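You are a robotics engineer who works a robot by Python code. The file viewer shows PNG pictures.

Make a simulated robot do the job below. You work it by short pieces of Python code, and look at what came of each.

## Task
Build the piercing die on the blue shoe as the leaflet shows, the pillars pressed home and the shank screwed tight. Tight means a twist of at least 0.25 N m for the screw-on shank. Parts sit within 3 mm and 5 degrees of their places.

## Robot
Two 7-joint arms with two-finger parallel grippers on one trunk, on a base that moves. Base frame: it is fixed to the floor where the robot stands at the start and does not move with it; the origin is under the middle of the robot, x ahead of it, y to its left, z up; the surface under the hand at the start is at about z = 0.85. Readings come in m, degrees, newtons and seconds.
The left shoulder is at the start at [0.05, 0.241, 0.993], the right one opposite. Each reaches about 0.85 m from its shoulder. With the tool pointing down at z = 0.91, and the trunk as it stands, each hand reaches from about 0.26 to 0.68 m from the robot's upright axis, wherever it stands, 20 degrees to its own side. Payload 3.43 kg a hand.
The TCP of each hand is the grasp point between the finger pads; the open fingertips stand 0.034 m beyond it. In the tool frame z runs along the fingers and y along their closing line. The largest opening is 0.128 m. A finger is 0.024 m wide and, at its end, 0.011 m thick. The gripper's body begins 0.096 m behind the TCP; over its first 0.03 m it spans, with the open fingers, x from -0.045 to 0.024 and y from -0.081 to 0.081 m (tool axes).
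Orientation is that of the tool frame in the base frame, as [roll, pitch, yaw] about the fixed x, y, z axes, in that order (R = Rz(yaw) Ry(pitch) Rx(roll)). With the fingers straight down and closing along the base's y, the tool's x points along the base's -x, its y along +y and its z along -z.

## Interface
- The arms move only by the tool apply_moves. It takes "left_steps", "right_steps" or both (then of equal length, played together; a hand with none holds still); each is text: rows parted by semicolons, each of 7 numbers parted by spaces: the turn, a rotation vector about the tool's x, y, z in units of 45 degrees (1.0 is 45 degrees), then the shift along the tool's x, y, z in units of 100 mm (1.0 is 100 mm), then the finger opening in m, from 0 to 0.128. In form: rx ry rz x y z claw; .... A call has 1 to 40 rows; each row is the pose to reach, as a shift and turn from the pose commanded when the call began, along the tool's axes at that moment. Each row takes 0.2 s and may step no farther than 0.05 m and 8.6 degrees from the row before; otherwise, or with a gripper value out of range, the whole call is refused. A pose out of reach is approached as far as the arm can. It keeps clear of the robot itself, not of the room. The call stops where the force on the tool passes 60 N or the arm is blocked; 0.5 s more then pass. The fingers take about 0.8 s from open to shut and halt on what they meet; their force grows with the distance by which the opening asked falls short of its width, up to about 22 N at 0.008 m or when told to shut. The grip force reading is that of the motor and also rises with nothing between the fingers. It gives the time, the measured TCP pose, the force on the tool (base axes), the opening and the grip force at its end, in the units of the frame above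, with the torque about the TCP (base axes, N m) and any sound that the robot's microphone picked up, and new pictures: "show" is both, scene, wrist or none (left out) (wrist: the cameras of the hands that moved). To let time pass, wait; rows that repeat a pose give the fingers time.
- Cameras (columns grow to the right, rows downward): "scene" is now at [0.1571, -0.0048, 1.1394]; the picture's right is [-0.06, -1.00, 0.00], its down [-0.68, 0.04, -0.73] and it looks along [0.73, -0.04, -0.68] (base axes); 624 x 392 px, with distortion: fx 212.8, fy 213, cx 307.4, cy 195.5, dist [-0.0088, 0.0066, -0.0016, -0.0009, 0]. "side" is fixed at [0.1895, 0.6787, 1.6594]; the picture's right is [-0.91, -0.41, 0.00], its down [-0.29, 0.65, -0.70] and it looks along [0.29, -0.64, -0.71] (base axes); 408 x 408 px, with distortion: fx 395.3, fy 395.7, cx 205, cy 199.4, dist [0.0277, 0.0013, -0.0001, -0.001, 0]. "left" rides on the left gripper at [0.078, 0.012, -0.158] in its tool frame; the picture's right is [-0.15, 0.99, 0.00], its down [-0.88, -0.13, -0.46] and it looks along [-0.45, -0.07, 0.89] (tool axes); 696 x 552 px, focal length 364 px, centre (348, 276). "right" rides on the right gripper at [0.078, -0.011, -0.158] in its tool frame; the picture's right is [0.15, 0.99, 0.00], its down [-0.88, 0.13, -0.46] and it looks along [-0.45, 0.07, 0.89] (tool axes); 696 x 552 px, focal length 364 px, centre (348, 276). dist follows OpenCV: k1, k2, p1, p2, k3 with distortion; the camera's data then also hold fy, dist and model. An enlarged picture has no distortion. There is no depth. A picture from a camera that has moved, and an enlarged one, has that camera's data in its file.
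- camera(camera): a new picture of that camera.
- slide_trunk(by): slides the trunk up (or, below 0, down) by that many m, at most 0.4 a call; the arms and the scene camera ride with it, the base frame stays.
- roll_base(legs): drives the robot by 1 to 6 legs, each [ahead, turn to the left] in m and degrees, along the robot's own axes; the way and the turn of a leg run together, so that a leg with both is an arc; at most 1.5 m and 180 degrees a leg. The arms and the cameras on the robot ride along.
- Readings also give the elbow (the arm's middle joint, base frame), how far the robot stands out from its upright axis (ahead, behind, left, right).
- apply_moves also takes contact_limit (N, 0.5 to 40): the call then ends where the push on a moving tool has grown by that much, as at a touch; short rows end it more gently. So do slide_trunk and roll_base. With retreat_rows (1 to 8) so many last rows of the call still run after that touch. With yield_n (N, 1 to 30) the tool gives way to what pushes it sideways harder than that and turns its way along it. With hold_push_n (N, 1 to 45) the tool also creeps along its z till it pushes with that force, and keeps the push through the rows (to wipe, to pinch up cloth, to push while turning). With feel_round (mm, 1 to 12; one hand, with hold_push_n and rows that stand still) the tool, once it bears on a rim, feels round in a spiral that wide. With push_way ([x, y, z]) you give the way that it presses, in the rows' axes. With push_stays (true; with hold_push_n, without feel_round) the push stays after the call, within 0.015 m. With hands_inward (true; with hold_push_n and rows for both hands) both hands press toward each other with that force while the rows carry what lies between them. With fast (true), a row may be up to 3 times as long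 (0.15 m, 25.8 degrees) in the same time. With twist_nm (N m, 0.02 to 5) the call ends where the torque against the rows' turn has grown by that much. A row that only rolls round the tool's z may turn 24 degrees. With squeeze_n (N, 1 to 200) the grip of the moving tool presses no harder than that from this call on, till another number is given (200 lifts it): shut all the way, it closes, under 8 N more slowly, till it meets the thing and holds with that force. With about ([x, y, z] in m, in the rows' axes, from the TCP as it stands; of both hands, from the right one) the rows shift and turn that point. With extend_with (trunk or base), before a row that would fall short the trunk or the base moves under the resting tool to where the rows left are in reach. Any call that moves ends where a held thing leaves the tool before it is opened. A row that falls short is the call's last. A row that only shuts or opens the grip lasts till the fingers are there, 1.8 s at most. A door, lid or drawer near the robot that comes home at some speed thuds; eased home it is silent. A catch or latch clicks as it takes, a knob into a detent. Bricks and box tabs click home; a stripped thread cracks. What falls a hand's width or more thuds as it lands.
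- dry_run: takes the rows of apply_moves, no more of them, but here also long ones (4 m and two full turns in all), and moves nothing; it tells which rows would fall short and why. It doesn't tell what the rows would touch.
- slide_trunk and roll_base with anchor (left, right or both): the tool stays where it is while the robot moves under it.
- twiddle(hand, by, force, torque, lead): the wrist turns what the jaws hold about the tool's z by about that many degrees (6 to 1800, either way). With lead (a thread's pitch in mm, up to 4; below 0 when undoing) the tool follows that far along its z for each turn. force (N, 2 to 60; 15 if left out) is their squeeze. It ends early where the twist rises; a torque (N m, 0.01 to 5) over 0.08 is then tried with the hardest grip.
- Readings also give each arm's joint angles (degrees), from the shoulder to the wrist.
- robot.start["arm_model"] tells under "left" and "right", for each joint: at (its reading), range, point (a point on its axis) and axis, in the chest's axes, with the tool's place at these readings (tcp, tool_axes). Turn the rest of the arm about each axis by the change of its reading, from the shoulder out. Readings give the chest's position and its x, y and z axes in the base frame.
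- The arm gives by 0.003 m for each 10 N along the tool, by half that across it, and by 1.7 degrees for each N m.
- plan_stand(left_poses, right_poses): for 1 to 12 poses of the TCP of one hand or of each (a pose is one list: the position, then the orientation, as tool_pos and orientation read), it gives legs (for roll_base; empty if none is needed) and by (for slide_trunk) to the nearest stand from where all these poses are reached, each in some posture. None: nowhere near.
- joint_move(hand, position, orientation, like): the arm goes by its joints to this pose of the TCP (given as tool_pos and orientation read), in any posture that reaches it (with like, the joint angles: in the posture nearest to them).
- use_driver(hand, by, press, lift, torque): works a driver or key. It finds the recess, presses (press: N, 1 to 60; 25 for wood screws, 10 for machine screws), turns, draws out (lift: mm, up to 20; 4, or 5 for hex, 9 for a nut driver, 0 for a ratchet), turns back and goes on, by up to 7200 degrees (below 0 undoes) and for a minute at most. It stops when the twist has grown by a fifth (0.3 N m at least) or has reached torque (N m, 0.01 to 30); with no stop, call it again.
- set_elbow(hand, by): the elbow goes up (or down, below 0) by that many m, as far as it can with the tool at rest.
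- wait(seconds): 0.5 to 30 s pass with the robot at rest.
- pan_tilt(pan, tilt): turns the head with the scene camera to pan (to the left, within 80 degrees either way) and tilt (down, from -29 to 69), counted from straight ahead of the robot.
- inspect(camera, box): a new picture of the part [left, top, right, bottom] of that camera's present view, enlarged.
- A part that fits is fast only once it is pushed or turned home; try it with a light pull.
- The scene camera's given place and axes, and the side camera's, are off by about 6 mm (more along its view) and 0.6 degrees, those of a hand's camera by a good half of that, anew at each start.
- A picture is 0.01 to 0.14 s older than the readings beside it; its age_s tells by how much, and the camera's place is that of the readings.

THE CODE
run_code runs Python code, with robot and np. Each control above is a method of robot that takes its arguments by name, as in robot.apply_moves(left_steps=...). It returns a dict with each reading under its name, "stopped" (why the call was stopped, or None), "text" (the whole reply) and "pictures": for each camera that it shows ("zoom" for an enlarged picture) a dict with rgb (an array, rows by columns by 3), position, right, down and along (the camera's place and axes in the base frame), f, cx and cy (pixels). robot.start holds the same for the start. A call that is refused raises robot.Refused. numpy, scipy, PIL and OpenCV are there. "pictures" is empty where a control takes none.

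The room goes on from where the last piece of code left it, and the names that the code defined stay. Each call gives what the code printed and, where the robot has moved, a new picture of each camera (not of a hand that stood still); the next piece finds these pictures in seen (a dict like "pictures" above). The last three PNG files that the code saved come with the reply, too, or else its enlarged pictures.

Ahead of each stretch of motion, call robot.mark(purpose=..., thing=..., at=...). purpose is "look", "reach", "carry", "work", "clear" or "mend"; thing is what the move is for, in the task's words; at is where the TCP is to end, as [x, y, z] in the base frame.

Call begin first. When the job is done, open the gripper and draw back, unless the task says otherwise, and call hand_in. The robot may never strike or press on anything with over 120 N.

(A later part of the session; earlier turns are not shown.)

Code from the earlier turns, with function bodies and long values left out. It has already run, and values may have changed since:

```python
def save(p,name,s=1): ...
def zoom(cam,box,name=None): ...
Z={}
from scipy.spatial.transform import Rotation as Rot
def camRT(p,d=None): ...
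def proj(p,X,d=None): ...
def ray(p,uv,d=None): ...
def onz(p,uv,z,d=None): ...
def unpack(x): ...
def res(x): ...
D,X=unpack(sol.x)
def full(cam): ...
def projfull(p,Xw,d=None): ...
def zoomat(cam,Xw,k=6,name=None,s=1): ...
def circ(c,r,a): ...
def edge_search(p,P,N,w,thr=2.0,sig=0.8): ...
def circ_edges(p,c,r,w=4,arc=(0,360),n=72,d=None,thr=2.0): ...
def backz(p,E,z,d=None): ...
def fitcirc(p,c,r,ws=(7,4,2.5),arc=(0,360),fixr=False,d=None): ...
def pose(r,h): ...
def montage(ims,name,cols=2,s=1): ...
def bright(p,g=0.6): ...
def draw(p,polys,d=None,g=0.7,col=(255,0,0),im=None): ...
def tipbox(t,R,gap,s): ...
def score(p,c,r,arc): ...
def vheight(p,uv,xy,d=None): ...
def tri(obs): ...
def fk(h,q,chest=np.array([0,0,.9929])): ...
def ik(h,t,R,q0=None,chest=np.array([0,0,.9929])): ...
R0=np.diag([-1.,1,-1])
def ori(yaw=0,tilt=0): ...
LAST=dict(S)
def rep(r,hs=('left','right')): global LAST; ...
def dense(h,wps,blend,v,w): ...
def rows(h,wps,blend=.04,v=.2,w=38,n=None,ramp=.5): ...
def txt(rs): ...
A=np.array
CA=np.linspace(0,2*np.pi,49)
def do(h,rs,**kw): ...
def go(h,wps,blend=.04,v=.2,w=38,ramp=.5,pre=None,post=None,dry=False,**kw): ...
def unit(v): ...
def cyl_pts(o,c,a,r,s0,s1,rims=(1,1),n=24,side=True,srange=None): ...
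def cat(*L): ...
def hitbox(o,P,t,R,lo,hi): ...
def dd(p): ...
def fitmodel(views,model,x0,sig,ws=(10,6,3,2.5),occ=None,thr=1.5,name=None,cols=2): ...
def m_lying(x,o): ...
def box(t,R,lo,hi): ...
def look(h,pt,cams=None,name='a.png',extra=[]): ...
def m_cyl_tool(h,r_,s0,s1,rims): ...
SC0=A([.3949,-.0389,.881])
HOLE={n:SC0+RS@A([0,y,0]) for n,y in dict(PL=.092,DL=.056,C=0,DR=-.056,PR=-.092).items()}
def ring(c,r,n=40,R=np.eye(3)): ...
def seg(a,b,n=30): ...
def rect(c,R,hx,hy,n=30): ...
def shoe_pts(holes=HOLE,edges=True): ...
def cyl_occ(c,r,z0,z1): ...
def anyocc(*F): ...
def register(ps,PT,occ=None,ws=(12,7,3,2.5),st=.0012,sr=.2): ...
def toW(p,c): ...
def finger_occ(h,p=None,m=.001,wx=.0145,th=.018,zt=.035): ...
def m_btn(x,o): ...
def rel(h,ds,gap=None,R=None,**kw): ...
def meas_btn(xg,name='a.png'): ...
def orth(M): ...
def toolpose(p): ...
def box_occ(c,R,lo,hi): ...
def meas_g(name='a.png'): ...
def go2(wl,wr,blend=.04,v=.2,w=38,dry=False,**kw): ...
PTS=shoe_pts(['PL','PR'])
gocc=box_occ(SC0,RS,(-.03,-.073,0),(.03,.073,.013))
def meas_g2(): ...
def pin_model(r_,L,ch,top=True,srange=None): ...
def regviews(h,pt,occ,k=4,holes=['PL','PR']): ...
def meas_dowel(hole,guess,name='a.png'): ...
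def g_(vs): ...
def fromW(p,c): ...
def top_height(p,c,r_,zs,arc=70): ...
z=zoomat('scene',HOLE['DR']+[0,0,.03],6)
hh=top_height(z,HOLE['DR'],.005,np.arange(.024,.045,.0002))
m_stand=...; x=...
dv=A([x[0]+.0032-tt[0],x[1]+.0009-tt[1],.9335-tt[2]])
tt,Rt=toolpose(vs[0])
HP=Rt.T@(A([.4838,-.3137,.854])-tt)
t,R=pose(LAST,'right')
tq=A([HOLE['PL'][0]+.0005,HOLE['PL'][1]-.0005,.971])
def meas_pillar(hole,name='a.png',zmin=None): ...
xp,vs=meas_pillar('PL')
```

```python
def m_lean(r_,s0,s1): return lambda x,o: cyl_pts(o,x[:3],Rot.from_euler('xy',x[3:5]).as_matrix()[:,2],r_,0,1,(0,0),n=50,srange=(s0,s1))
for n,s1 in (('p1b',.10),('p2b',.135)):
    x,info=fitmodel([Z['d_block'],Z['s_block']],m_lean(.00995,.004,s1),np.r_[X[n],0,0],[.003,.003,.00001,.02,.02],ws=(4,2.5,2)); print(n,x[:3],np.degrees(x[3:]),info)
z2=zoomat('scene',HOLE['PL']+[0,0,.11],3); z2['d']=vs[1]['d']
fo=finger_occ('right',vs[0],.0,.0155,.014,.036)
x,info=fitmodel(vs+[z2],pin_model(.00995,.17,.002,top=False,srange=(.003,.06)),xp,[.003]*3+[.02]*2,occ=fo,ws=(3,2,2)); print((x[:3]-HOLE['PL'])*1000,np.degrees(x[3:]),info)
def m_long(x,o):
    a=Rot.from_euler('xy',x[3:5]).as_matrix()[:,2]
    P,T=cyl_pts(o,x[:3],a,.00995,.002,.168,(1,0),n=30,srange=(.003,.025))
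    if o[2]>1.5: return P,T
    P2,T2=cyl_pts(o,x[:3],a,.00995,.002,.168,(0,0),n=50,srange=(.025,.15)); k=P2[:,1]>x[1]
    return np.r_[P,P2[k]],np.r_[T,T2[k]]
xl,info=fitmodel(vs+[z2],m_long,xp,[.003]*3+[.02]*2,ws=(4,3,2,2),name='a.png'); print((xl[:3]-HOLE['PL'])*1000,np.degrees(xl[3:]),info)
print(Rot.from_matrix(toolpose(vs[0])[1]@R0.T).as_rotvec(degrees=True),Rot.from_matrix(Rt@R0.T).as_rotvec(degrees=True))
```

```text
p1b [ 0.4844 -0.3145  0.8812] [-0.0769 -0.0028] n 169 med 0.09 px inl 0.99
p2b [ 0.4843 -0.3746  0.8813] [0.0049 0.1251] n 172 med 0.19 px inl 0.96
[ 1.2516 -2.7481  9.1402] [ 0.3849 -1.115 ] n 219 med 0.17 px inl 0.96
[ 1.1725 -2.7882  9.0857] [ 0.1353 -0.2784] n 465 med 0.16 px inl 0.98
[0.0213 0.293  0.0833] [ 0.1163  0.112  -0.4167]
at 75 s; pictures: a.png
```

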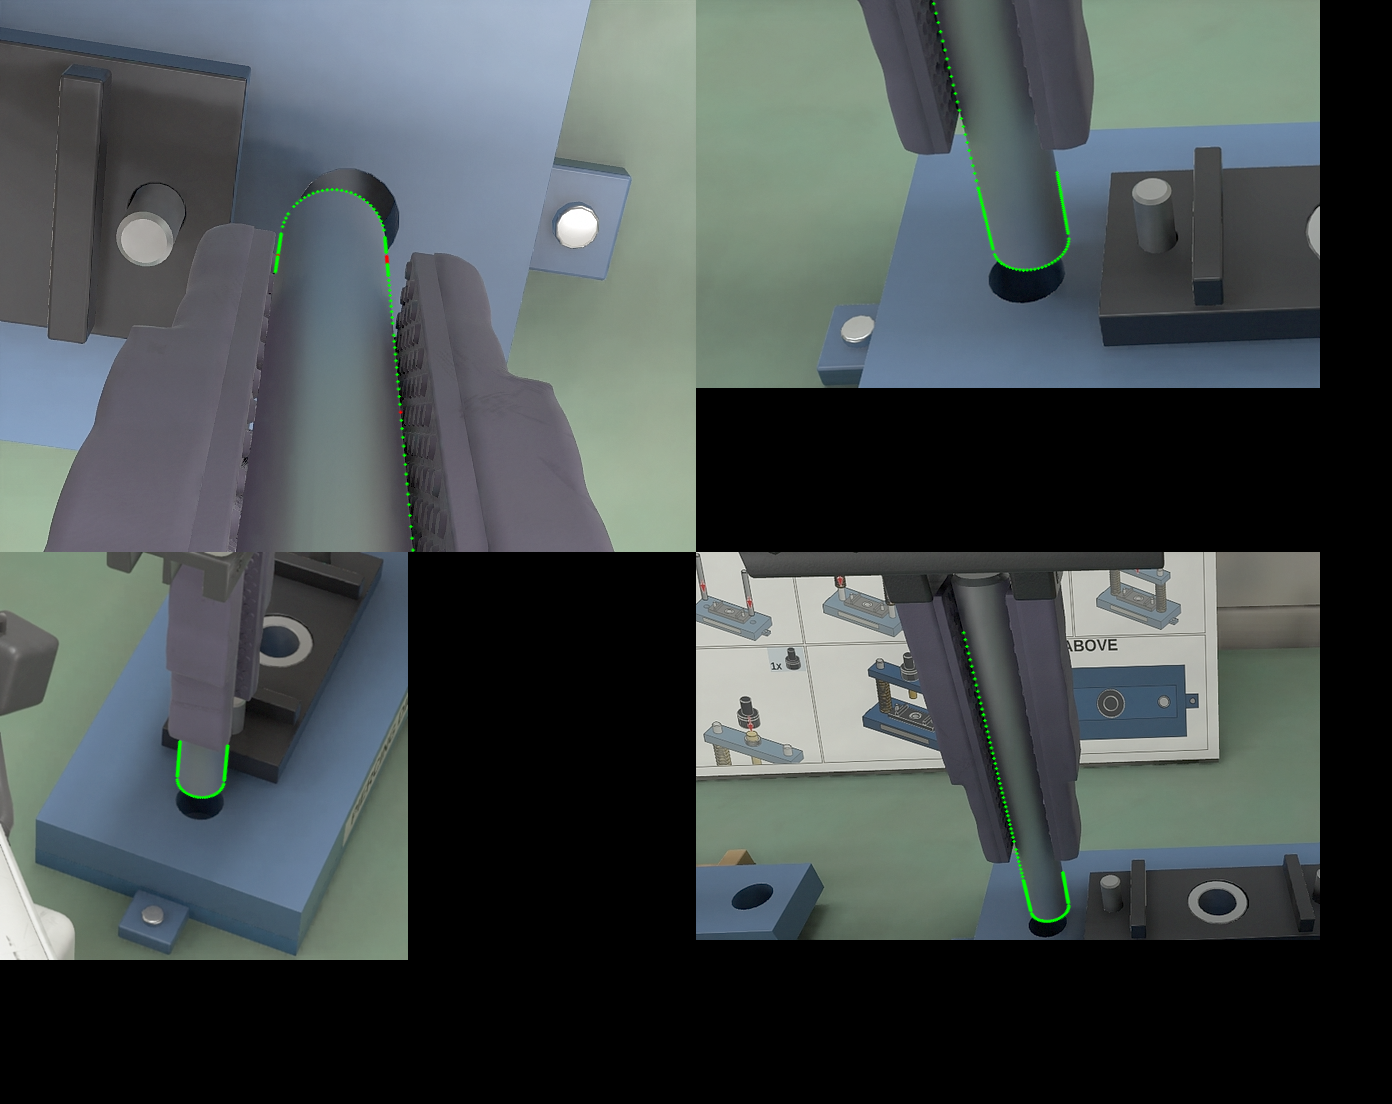

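```python
HP=fromW(vs[0],xl[:3]); z0=toolpose(vs[0])[0][2]
r=rel('right',[[-.0012,.00277,-.004],[-.0012,.00277,-.030]],v=.011,ramp=.3,blend=.002,contact_limit=6)
z=zoomat('right',HOLE['PL'],3.5); print('tip depth',(toolpose(z)[0][2]-z0)*1000+9.1); 
montage([bright(z,.7),bright(zoomat('scene',HOLE['PL']+[0,0,.02],6),.7)],'a.png')
```

```text
t 77.0 stopped: stopped in row 9 (right hand): the force on the tool changed by as much as was asked; the commanded pose now lies on the row's line, as far along as the tool got chest [-0.0002, 0.0004, 0.9925]
  right [0.3942, 0.0532, 0.9588] [-179.9, -0.2, -179.8] F [0.4, -0.3, -4.3] M [-0.01, 0.04, -0.01] gap 0.0199 21.5 q [130.6, 0.9, -103.3, 78.7, -47.7, 88.2, -108.1]
  extra {"right joints allow a turn about the tool's z of": [200.0, -70.0], 'stopped in row 9 (right hand)': "the force on the tool changed by as much as was asked; the commanded pose now lies on the row's line, as far along as the tool got"}
  miss mm [-1.1 -1.4 18.9]
tip depth -2.730417734944865
at 77 s; pictures: scene, right, side, a.png
```

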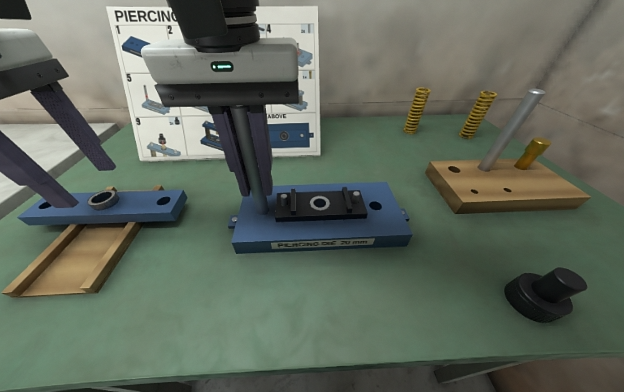

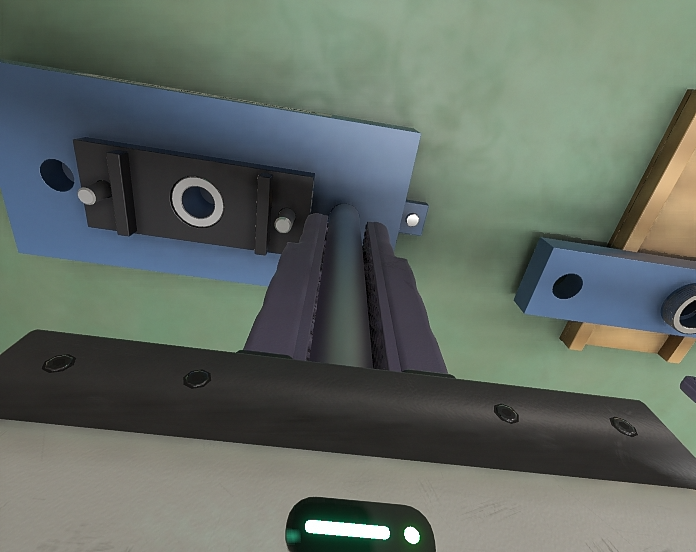

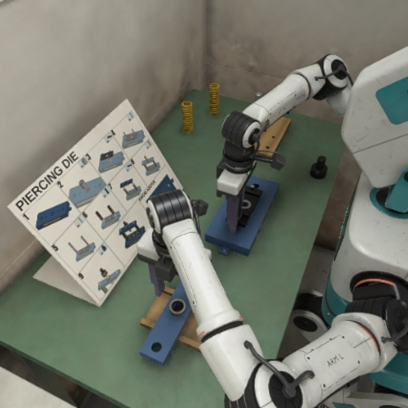

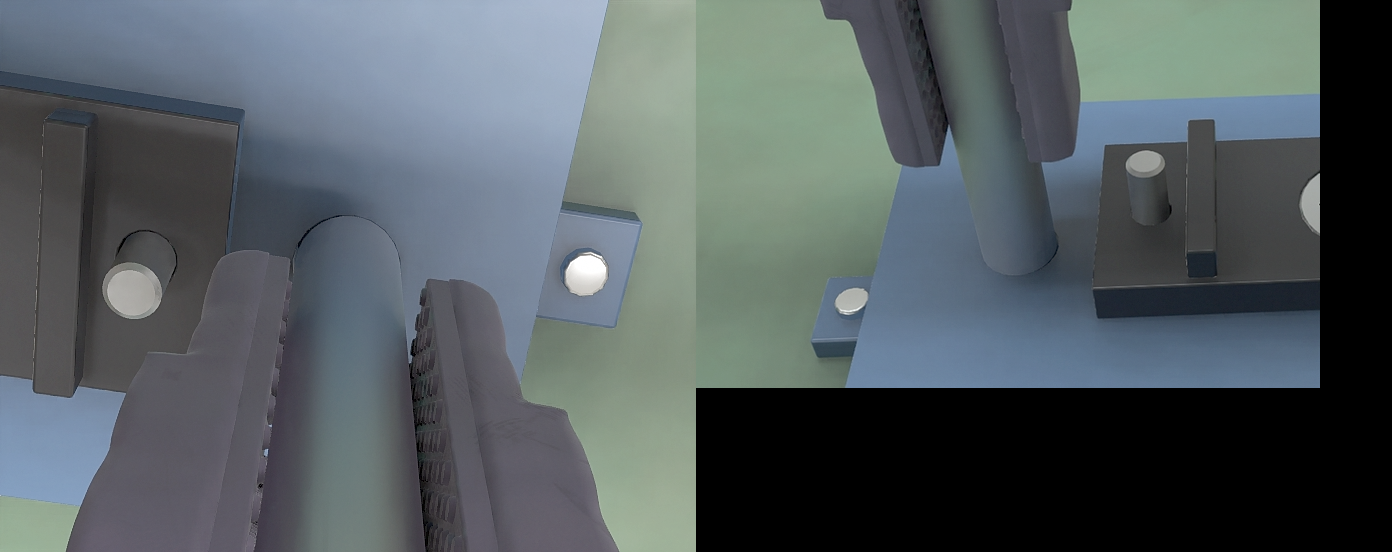

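```python
robot.mark(purpose='work',thing='first pillar',at=[.395,.053,.941])
r=rel('right',[[0,-.0002,-.002],[0,-.0002,-.026]],v=.009,ramp=.3,blend=.001,contact_limit=25)
print(r['text'])
z=zoomat('right',HOLE['PL'],3.5); print('tip depth',(toolpose(z)[0][2]-z0)*1000+9.1); 
montage([bright(z,.7),bright(zoomat('scene',HOLE['PL']+[0,0,.11],3),.7)],'a.png')
```

```text
t 80.4 stopped: None chest [-0.0006, -0.0005, 0.9936]
  right [0.395, 0.0543, 0.9404] [-180.0, 0.0, -179.9] F [2.0, -3.3, 13.7] M [-0.18, 0.19, 0.0] gap 0.0199 22.5 q [129.1, 1.3, -104.0, 80.9, -49.3, 85.9, -106.9]
  extra {"right joints allow a turn about the tool's z of": [200.0, -70.0], 'heard': 'snap'}
  miss mm [0.8 1.3 7.6]
time: 80.4
left_tool_pos: [0.4189, 0.3085, 0.9596]
left_orientation: [-179.8, -0.3, -90.3]
left_ft_force: [-0.2, 0.0, 0.8]
left_moment: [-0.04, 0.02, 0.0]
left_finger_gap: 0.0731
left_grip_force: 0.0
left_joint angles: [133.1, 56.6, -109.1, 99.2, -64.3, 103.3, -48.5]
left_elbow: [0.189, 0.488, 1.1141]
right_tool_pos: [0.395, 0.0543, 0.9404]
right_orientation: [-180.0, 0.0, -179.9]
right_ft_force: [2.0, -3.3, 13.7]
right_moment: [-0.18, 0.19, 0.0]
right_finger_gap: 0.0199
right_grip_force: 22.5
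right_joint angles: [129.1, 1.3, -104.0, 80.9, -49.3, 85.9, -106.9]
right_elbow: [0.2971, -0.229, 1.1894]
right joints allow a turn about the tool's z of: [200.0, -70.0]
trunk travel left (down, up): [-0.164, 0.237]
robot x, y, heading: [-0.0001, 0.0001, 0.1]
stands out: [0.484, 0.28, 0.558, 0.296]
chest position: [-0.0006, -0.0005, 0.9936]
chest axes: [[1.0, 0.0, 0.0007], [0.0, 1.0, 0.0006], [-0.0007, -0.0006, 1.0]]
head pan, tilt: [-3.2, 42.9]
heard: snap
tip depth -18.620279766303867
at 80 s; pictures: scene, right, side, a.png
```

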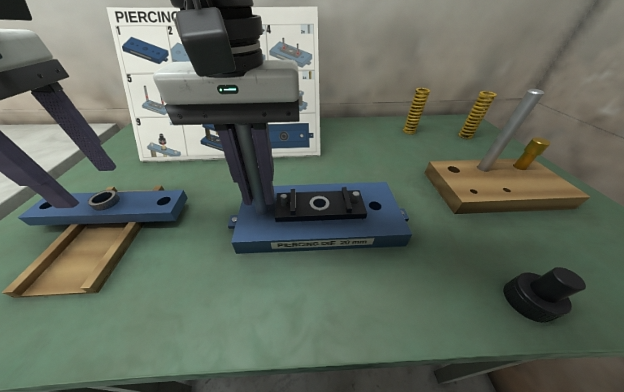

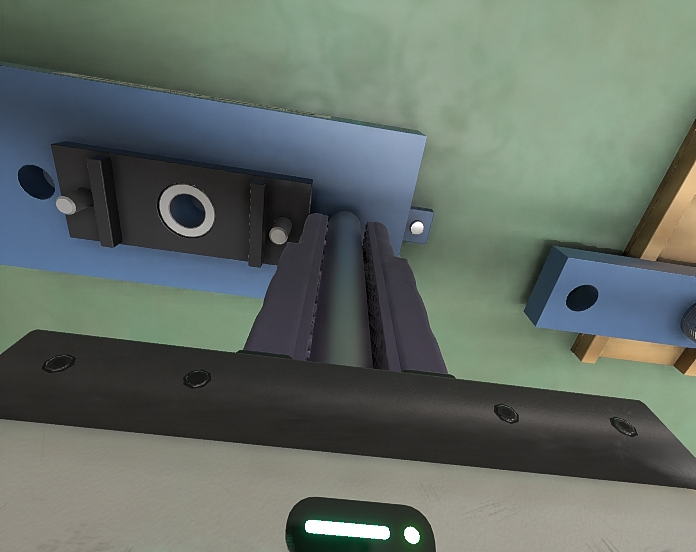

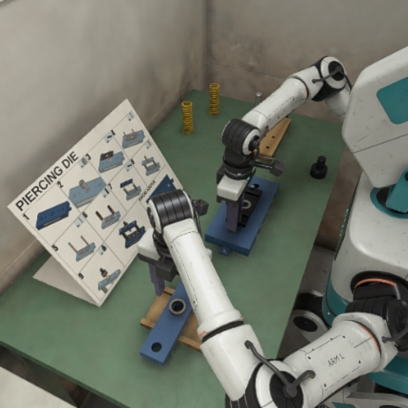

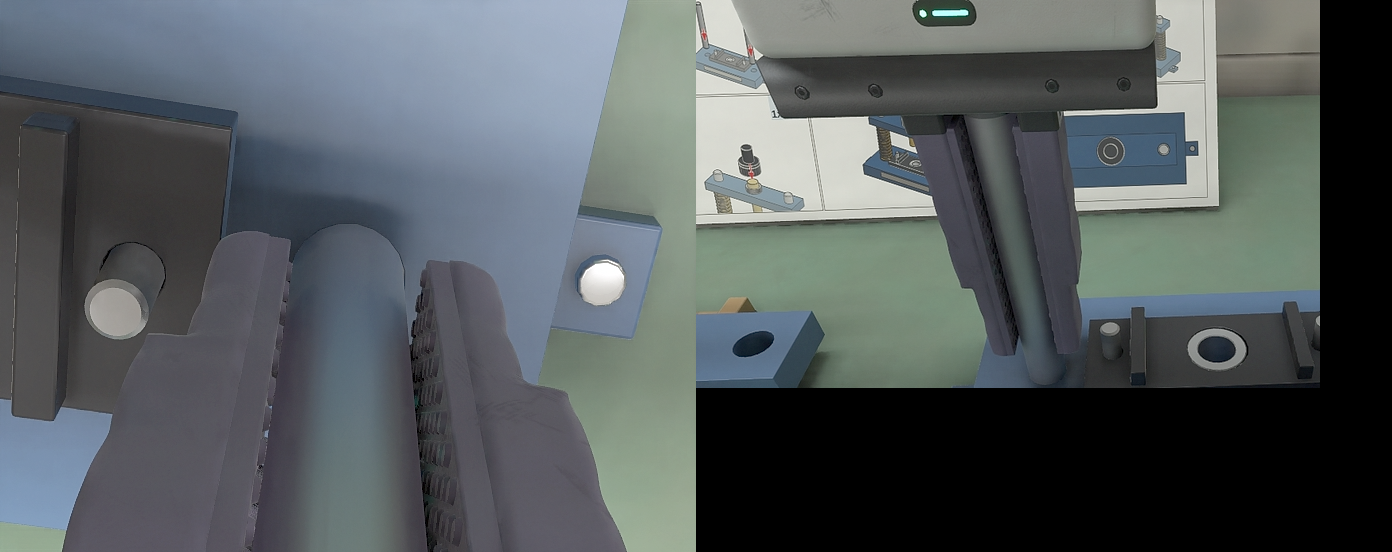

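```python
r=rel('right',[0,0,.0098],v=.015,ramp=.2)
z=zoomat('right',HOLE['PL'],3.5,'a.png'); print('tip depth',(toolpose(z)[0][2]-z0)*1000+9.1)
```

```text
t 81.5 stopped: None chest [0.0013, -0.0006, 0.9929]
  right [0.395, 0.0542, 0.9404] [-180.0, -0.1, -179.9] F [1.9, -1.6, -4.9] M [-0.02, -0.17, -0.05] gap 0.0199 22.3 q [129.2, 1.4, -103.8, 81.1, -49.3, 86.0, -106.8]
  extra {"right joints allow a turn about the tool's z of": [200.0, -70.0]}
  miss mm [ 0.  -0.1 -9.8]
tip depth -18.664780044803095
at 82 s; pictures: scene, side, a.png
```

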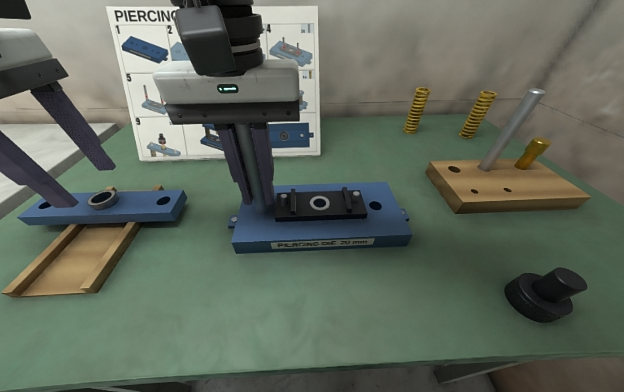

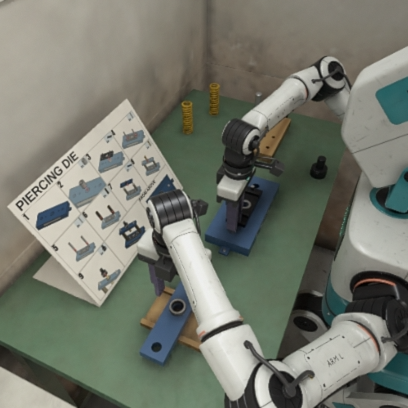

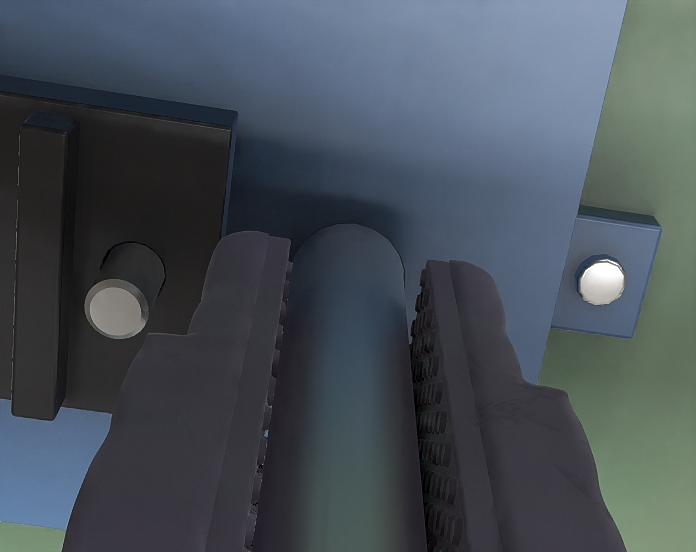

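```python
r=rel('right',[0,0,.003],v=.012,ramp=.1)
z=zoomat('right',HOLE['PL'],3.5,'a.png',.5); print('tip depth',(toolpose(z)[0][2]-z0)*1000+9.1)
```

```text
t 82.1 stopped: None chest [0.0014, -0.0007, 0.9929]
  right [0.395, 0.0543, 0.9404] [-180.0, -0.1, -179.9] F [-0.5, -4.2, -13.4] M [0.16, -0.24, -0.1] gap 0.0199 22.0 q [129.1, 1.3, -103.8, 81.1, -49.3, 86.0, -106.8]
  extra {"right joints allow a turn about the tool's z of": [200.0, -70.0]}
  miss mm [ 0.   0.1 -3. ]
tip depth -18.704301992193635
at 82 s; pictures: scene, side, a.png
```

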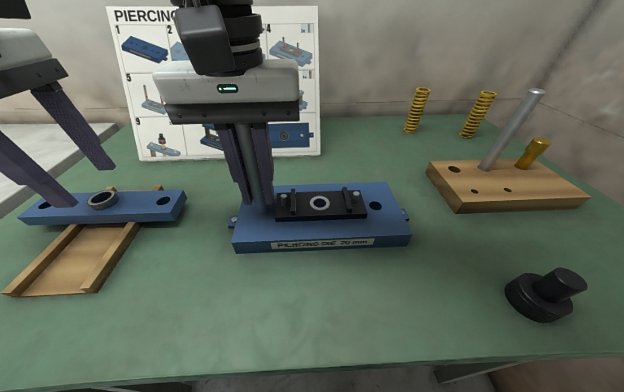

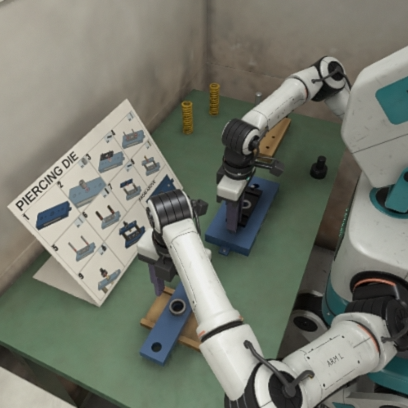

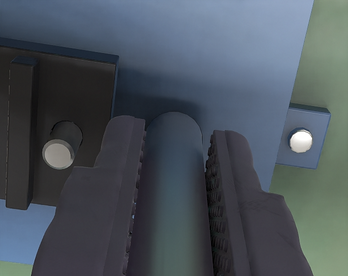

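```python
robot.mark(purpose='clear',thing='first pillar',at=[.395,.054,.945])
r=do('right',[np.r_[np.zeros(6),.036]])
t,R=pose(LAST,'right'); tq=A([.45,-.3715,.945])
robot.mark(purpose='reach',thing='second pillar',at=[.486,-.373,.933])
r=go('right',[(A([.446,t[1],.962]),R0,.04),(A([.435,-.371,.952]),R0,.04),(tq,R0,.04)],blend=[.02,.012])
p=zoomat('right',X['p2b']+[0,0,.03],2.5); tt,Rt=toolpose(p)
x,info=fitmodel([p],m_stand(.00995,.06),np.r_[X['p2b'],0,0],[.003,.003,.0001,.003,.003],occ=finger_occ('right'),name='c.png'); print(x,info,tt)
def meas_set(hole,name='a.png'):
    Sx=[zoomat('scene',HOLE[hole]+[0,0,.085],2.8),zoomat('scene',SC0,3)]; Dx=[zoomat('side',HOLE[hole]+[0,0,.075],5),zoomat('side',SC0,4.5)]
    occ=anyocc(gocc,cyl_occ(HOLE['PL'],.013,.882,1.03),cyl_occ(HOLE['PR'],.013,.882,1.03))
    register(Sx,PTS,occ); register(Dx,PTS,occ)
    m=lambda x,o: cyl_pts(o,x[:3],Rot.from_euler('xy',x[3:5]).as_matrix()[:,2],.00995,-.15,-.002,(0,2),n=40,srange=(-.145,-.004))
    x,info=fitmodel([Sx[0],Dx[0]],m,np.r_[HOLE[hole]+[0,0,.15],0,0],[.003]*3+[.02]*2,ws=(7,4,2.5,2),name=name); print(hole,'top',(x[:3]-HOLE[hole])*1000,np.degrees(x[3:]),info); return x
TOP={'PL':meas_set('PL')}
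```

```text
t 83.8 stopped: None chest [0.0009, -0.0005, 0.9932]
  right [0.3951, 0.0544, 0.9406] [-180.0, -0.1, -179.8] F [0.5, -0.5, -0.4] M [-0.03, -0.02, 0.01] gap 0.0356 0.1 q [129.0, 1.4, -103.7, 81.0, -49.5, 86.1, -106.9]
  extra {'left_mean force': [0.08, 0.22, -0.1], 'right_mean force': [-0.3, -0.27, -1.41], "right joints allow a turn about the tool's z of": [200.0, -70.0]}
  miss mm [0.1 0.1 0.2]
t 87.1 stopped: None chest [0.0009, -0.0005, 0.9927]
  right [0.4506, -0.3709, 0.9513] [-179.9, -0.1, -179.7] F [0.2, -0.2, 0.2] M [0.02, -0.01, 0.02] gap 0.0396 0.1 q [134.0, 57.7, -115.8, 88.9, -68.0, 103.1, -151.7]
  extra {"right joints allow a turn about the tool's z of": [330.0, -20.0]}
  miss mm [0.6 0.6 6.3]
[ 0.4816 -0.3748  0.8813 -0.0005  0.0008] n 69 med 0.58 px inl 0.70 [ 0.4498 -0.3716  0.9488]
reg s [ 0.06 -0.3   0.65] [-0.04 -0.03 -0.02] n 111 med 0.10 inl 1.00
reg d [ 0.01 -0.23  1.33] [-0.02  0.01 -0.  ] n 152 med 0.08 inl 1.00
PL top [  0.096   -0.2867 149.8025] [-0.0029  0.0502] n 213 med 0.13 px inl 0.96
at 87 s; pictures: scene, right, side, c.png, a.png
```

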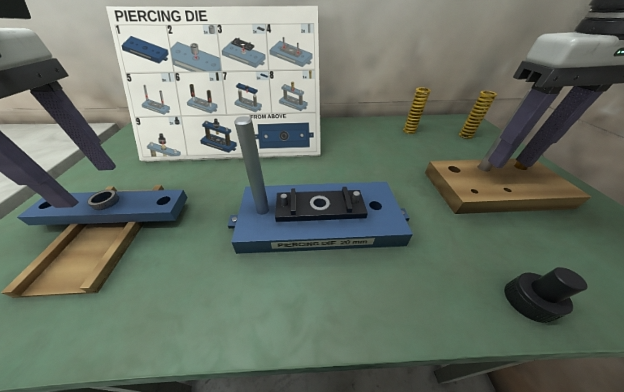

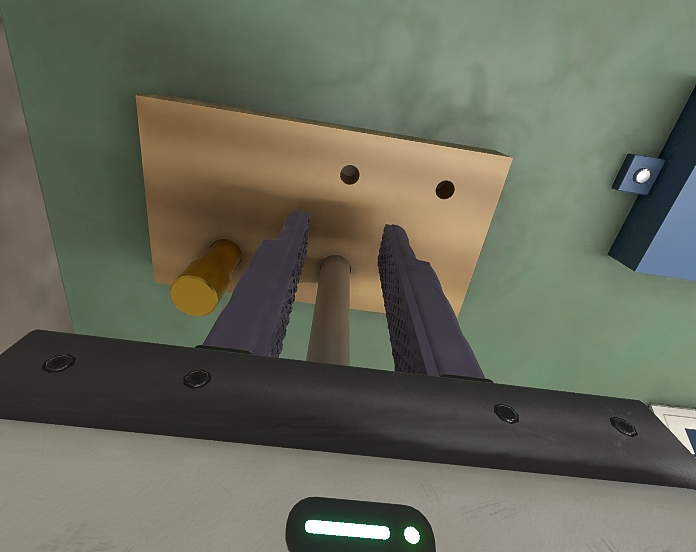

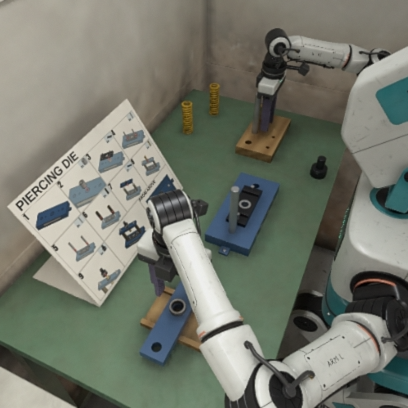

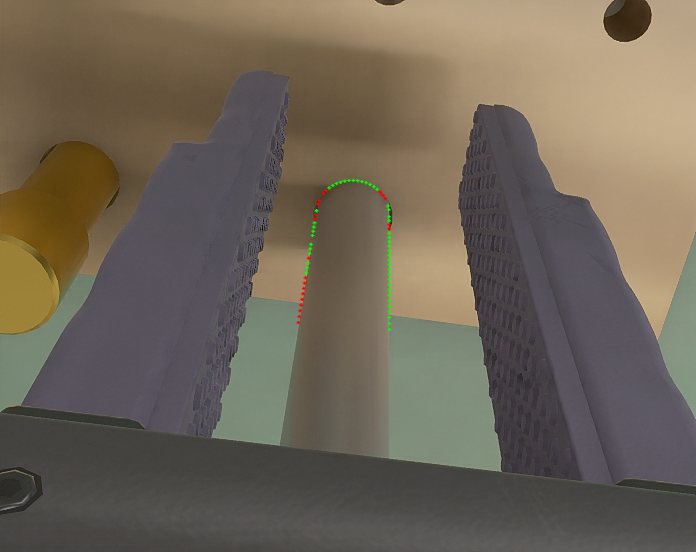

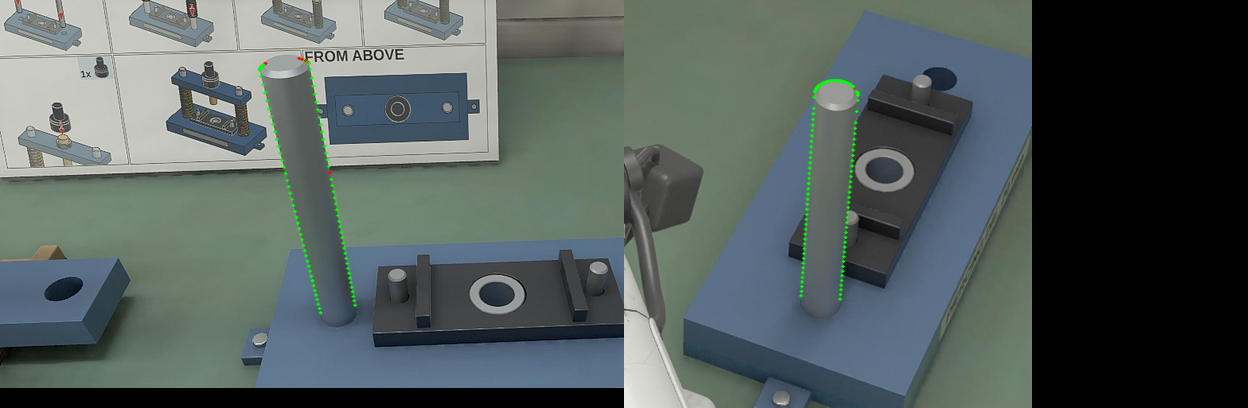

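```python
dv=A([x[0]+.004-tt[0],x[1]+.001-tt[1],.9335-tt[2]]); print(dv)
r=rel('right',dv,gap=.034,R=R0,v=.06,ramp=.3)
r=do('right',[np.r_[np.zeros(6),.0]],squeeze_n=7)
def meas_pillar(hole,name='a.png'):
    occ=anyocc(gocc,finger_occ('right',wx=.018,th=.022,zt=.038),cyl_occ(HOLE[hole],.013,.885,.93),cyl_occ(HOLE['PL'],.013,.882,1.03))
    vs=regviews('right',HOLE[hole]+[0,0,.03],occ,3.5,holes=[hole])
    tt,Rt=toolpose(vs[0]); guess=toW(vs[0],tt+Rt@HP)
    x,info=fitmodel(vs,pin_model(.00995,.17,.002,top=False,srange=(.003,.025)),np.r_[guess,0,0],[.003]*3+[.002]*2,ws=(10,6,3,2),name=name)
    print('tip',(x[:3]-HOLE[hole])*1000,np.degrees(x[3:]),info,'guess',(guess-HOLE[hole])*1000); return x,vs
if .018<r['right_finger_gap']<.022:
    t,R=pose(LAST,'right'); tq=A([HOLE['PR'][0]+.0005,HOLE['PR'][1]+.0005,.971])
    robot.mark(purpose='carry',thing='second pillar',at=[float(tq[0]),float(tq[1]),.959])
    r=go('right',[(t+[0,0,.07],R),(tq+[0,0,.02],R),(tq,R)],v=.14,blend=[.03,.018],squeeze_n=200)
    xp,vs=meas_pillar('PR')
```

```text
[ 0.0358 -0.0021 -0.0153]
t 88.8 stopped: None chest [0.0009, -0.0005, 0.9927]
  right [0.4859, -0.3722, 0.9367] [-179.8, 0.1, 179.7] F [0.2, -0.8, -0.5] M [0.0, 0.02, 0.01] gap 0.0339 0.1 q [128.9, 53.0, -115.5, 81.1, -69.1, 100.1, -154.9]
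  extra {"right joints allow a turn about the tool's z of": [330.0, -20.0]}
  miss mm [-0.5  0.8  0.7]
t 90.2 stopped: None chest [0.0009, -0.0005, 0.9927]
  right [0.4858, -0.3727, 0.9368] [-179.7, 0.1, 179.7] F [0.7, -0.7, -0.5] M [-0.07, 0.01, -0.01] gap 0.0199 6.1 q [129.0, 53.0, -115.5, 81.1, -69.1, 100.1, -154.9]
  extra {'left_mean force': [-0.09, 0.2, 0.01], 'right_mean force': [0.26, -0.49, 0.2], "right joints allow a turn about the tool's z of": [330.0, -20.0]}
  miss mm [-0.1 -0.5  0.1]
t 93.7 stopped: None chest [-0.0, -0.0008, 0.9928]
  right [0.3948, -0.1312, 0.9709] [-179.8, 0.1, 179.6] F [-0.5, -0.2, -4.5] M [0.0, 0.01, 0.01] gap 0.0198 21.9 q [135.4, 32.2, -107.5, 100.8, -51.8, 92.2, -116.4]
  extra {"right joints allow a turn about the tool's z of": [310.0, -60.0]}
  miss mm [-0.4 -0.8 -0.1]
reg r [0.22 0.82 1.31] [-0.09 -0.01 -0.02] n 58 med 0.10 inl 0.98
reg s [-0.05 -0.19  0.54] [ 0.   -0.    0.02] n 117 med 0.14 inl 0.99
reg d [ 0.1  -0.13  1.25] [-0.02  0.   -0.04] n 117 med 0.14 inl 1.00
tip [-2.2368 -1.0223  8.2776] [ 0.0049 -0.0086] n 209 med 0.20 px inl 0.96 guess [ 0.3231 -1.0269  9.355 ]
at 94 s; pictures: scene, right, side, a.png
```

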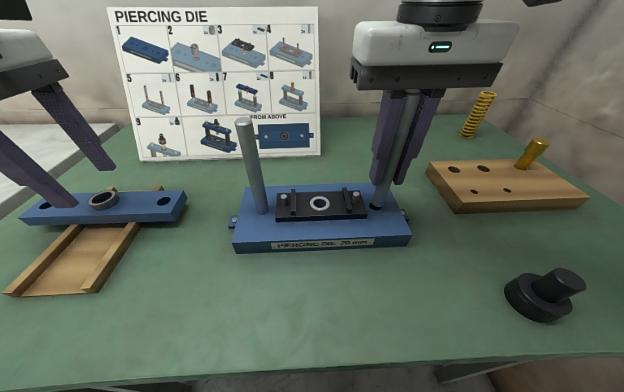

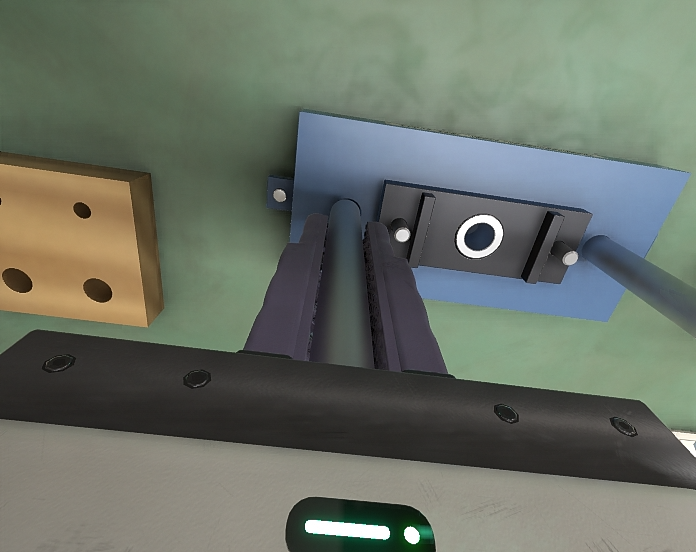

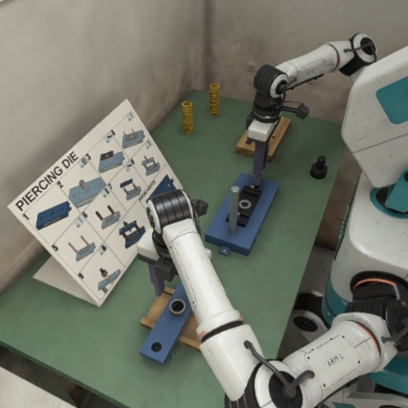

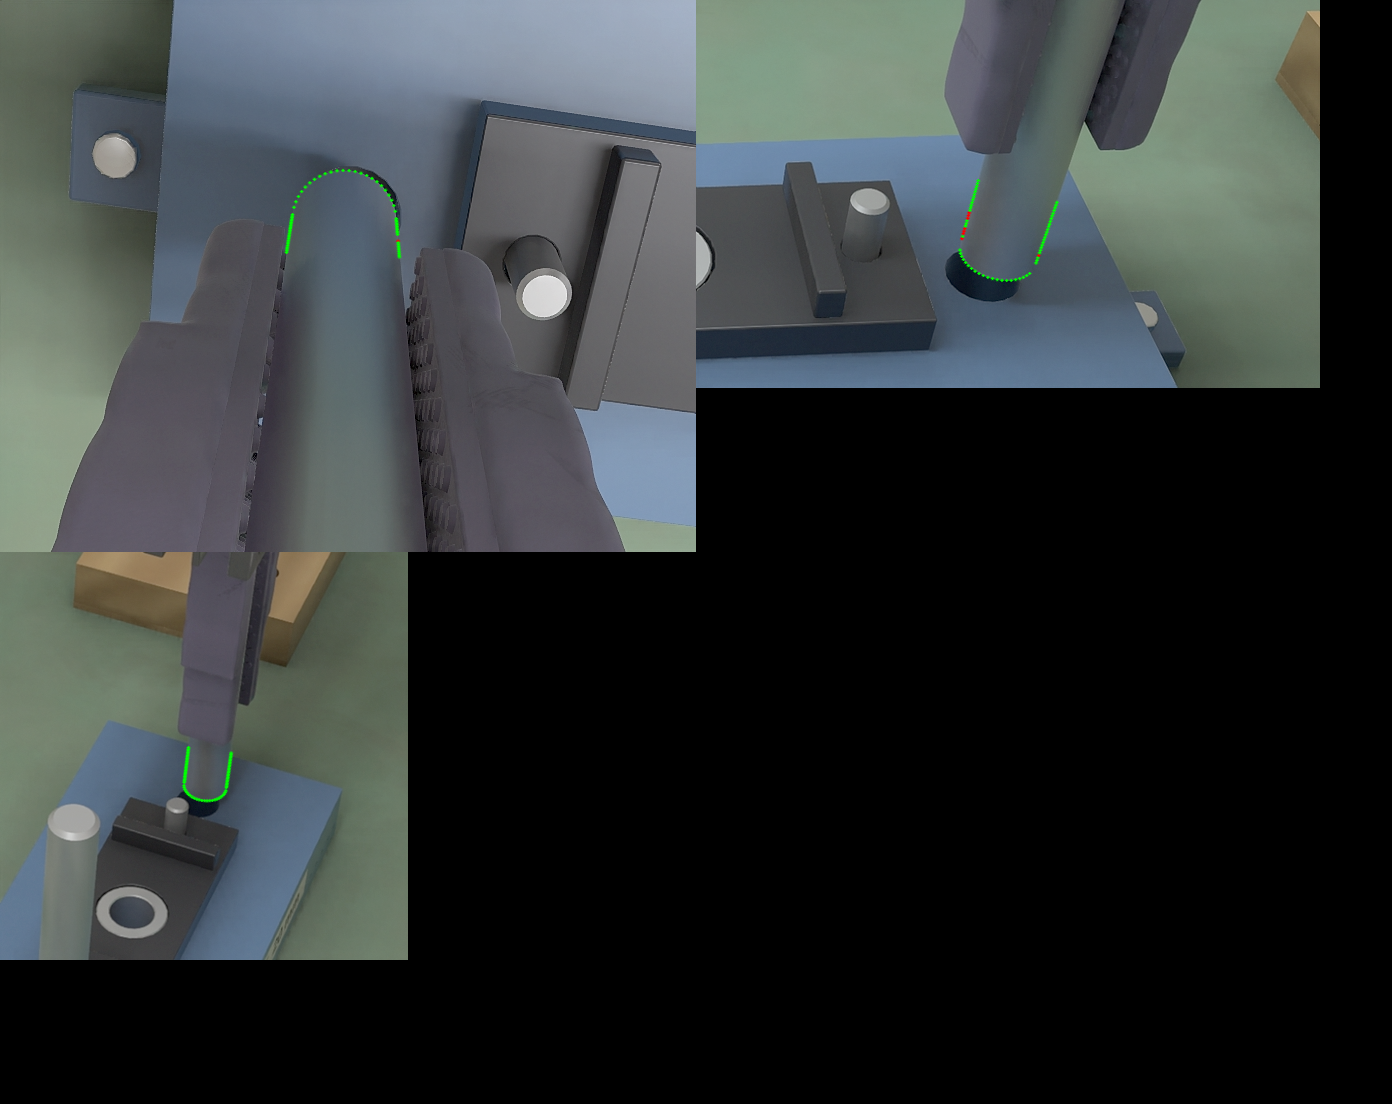

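```python
z0=toolpose(vs[0])[0][2]
r=rel('right',[[.00224,.00102,-.004],[.00224,.00102,-.0115]],v=.011,ramp=.3,blend=.002,contact_limit=6)
z=zoomat('right',HOLE['PR'],3.5); dep=(toolpose(z)[0][2]-z0)*1000+8.3; print('tip depth',dep)
if dep<-1.5:
    robot.mark(purpose='work',thing='second pillar',at=[.397,-.130,.943])
    r=rel('right',[0,0,-(.0202+dep/1000+.008)],v=.009,ramp=.3,contact_limit=25)
    z=zoomat('right',HOLE['PR'],3.5); print('tip depth',(toolpose(z)[0][2]-z0)*1000+8.3)
montage([bright(z,.7),bright(zoomat('scene',HOLE['PR']+[0,0,.02],6),.7)],'a.png')
```

```text
t 95.3 stopped: None chest [-0.0001, -0.0008, 0.9928]
  right [0.3976, -0.1299, 0.9599] [-179.7, 0.0, 179.7] F [-0.3, 1.5, -3.1] M [0.1, 0.01, 0.02] gap 0.0198 21.7 q [134.3, 32.3, -107.9, 101.6, -52.8, 91.0, -116.1]
  extra {"right joints allow a turn about the tool's z of": [310.0, -60.0]}
  miss mm [0.6 0.3 0.5]
tip depth -2.583749236953455
t 98.7 stopped: None chest [-0.0016, 0.0001, 0.9929]
  right [0.3965, -0.1293, 0.9418] [179.9, 0.1, 179.6] F [0.1, 0.2, 15.3] M [0.07, 0.16, 0.04] gap 0.0198 22.1 q [132.6, 33.1, -108.3, 103.7, -54.7, 88.9, -115.1]
  extra {"right joints allow a turn about the tool's z of": [310.0, -60.0], 'heard': 'snap'}
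  miss mm [-1.1  0.6  7.5]
tip depth -19.404341743898907
at 99 s; pictures: scene, right, side, a.png
```

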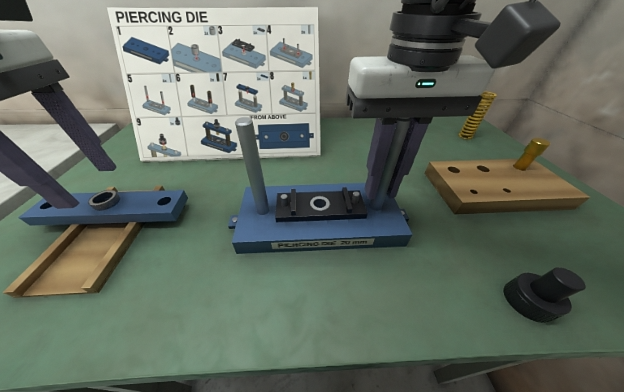

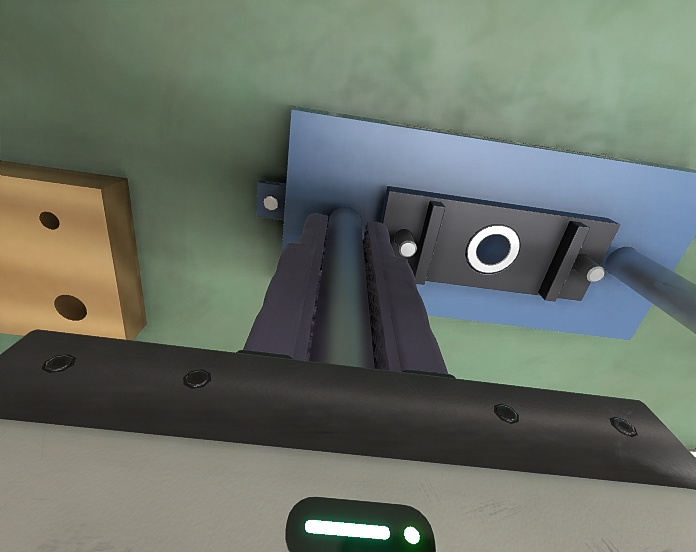

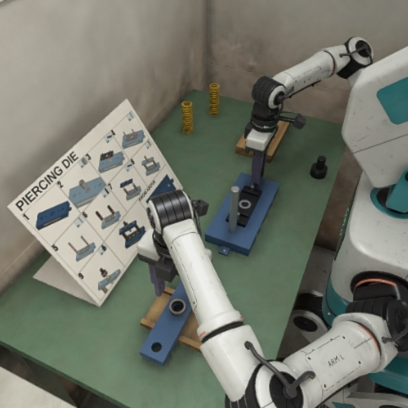

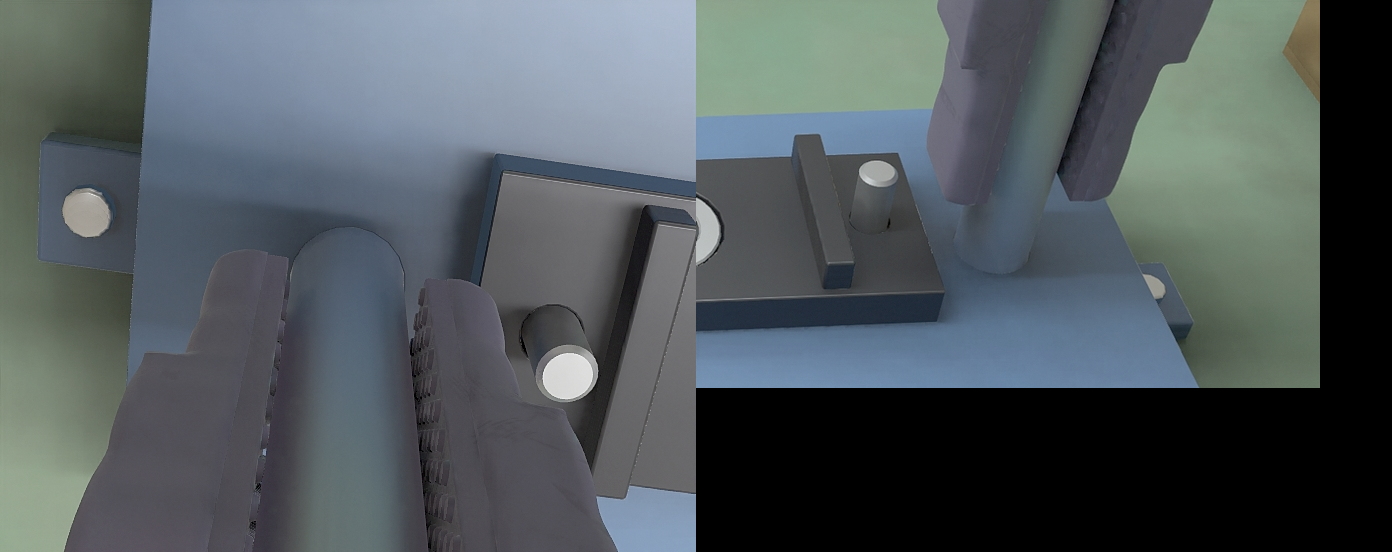

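```python
r=rel('right',[0,0,.0128],v=.016,ramp=.2)
z=zoomat('right',HOLE['PR'],3.5); print('tip depth',(toolpose(z)[0][2]-z0)*1000+8.3)
ims=[]
for n in ('sp1','sp2'):
    for cam in ('scene','side'):
        z=zoomat(cam,X[n]-[0,0,.05],6); Z[n,cam]=z; ims.append(draw(z,[circ(X[n],.0165,CA),circ(X[n+'b'],.0165,CA)]))
    z=Z['d_block']; print(n,fitcirc(z,X[n],.0165,ws=(3,2),arc=(-160,30))[:3],fitcirc(z,X[n],.0105,ws=(2,2))[:3])
montage(ims,'a.png',2,1.2)
```

```text
t 100.0 stopped: None chest [0.0007, 0.0002, 0.9923]
  right [0.3966, -0.1294, 0.9418] [-180.0, 0.1, 179.7] F [-1.1, 4.3, -13.0] M [0.18, -0.21, -0.07] gap 0.0198 22.1 q [133.6, 32.9, -109.2, 103.8, -53.9, 88.5, -115.5]
  extra {"right joints allow a turn about the tool's z of": [310.0, -60.0]}
  miss mm [  0.1  -0.1 -12.8]
tip depth -19.362088794762062
sp1 (array([ 0.7057, -0.3223,  0.961 ]), np.float64(0.016797344713698335), np.float64(0.04770989431824961)) (array([ 0.7053, -0.3218,  0.961 ]), np.float64(0.010939773382783013), np.float64(0.12859850609446033))
sp2 (array([ 0.6694, -0.4639,  0.9611]), np.float64(0.01671836299464258), np.float64(0.07836368915690832)) (array([ 0.6692, -0.4638,  0.9611]), np.float64(0.011067559129621441), np.float64(0.18240851106676378))
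at 100 s; pictures: scene, side, a.png
```

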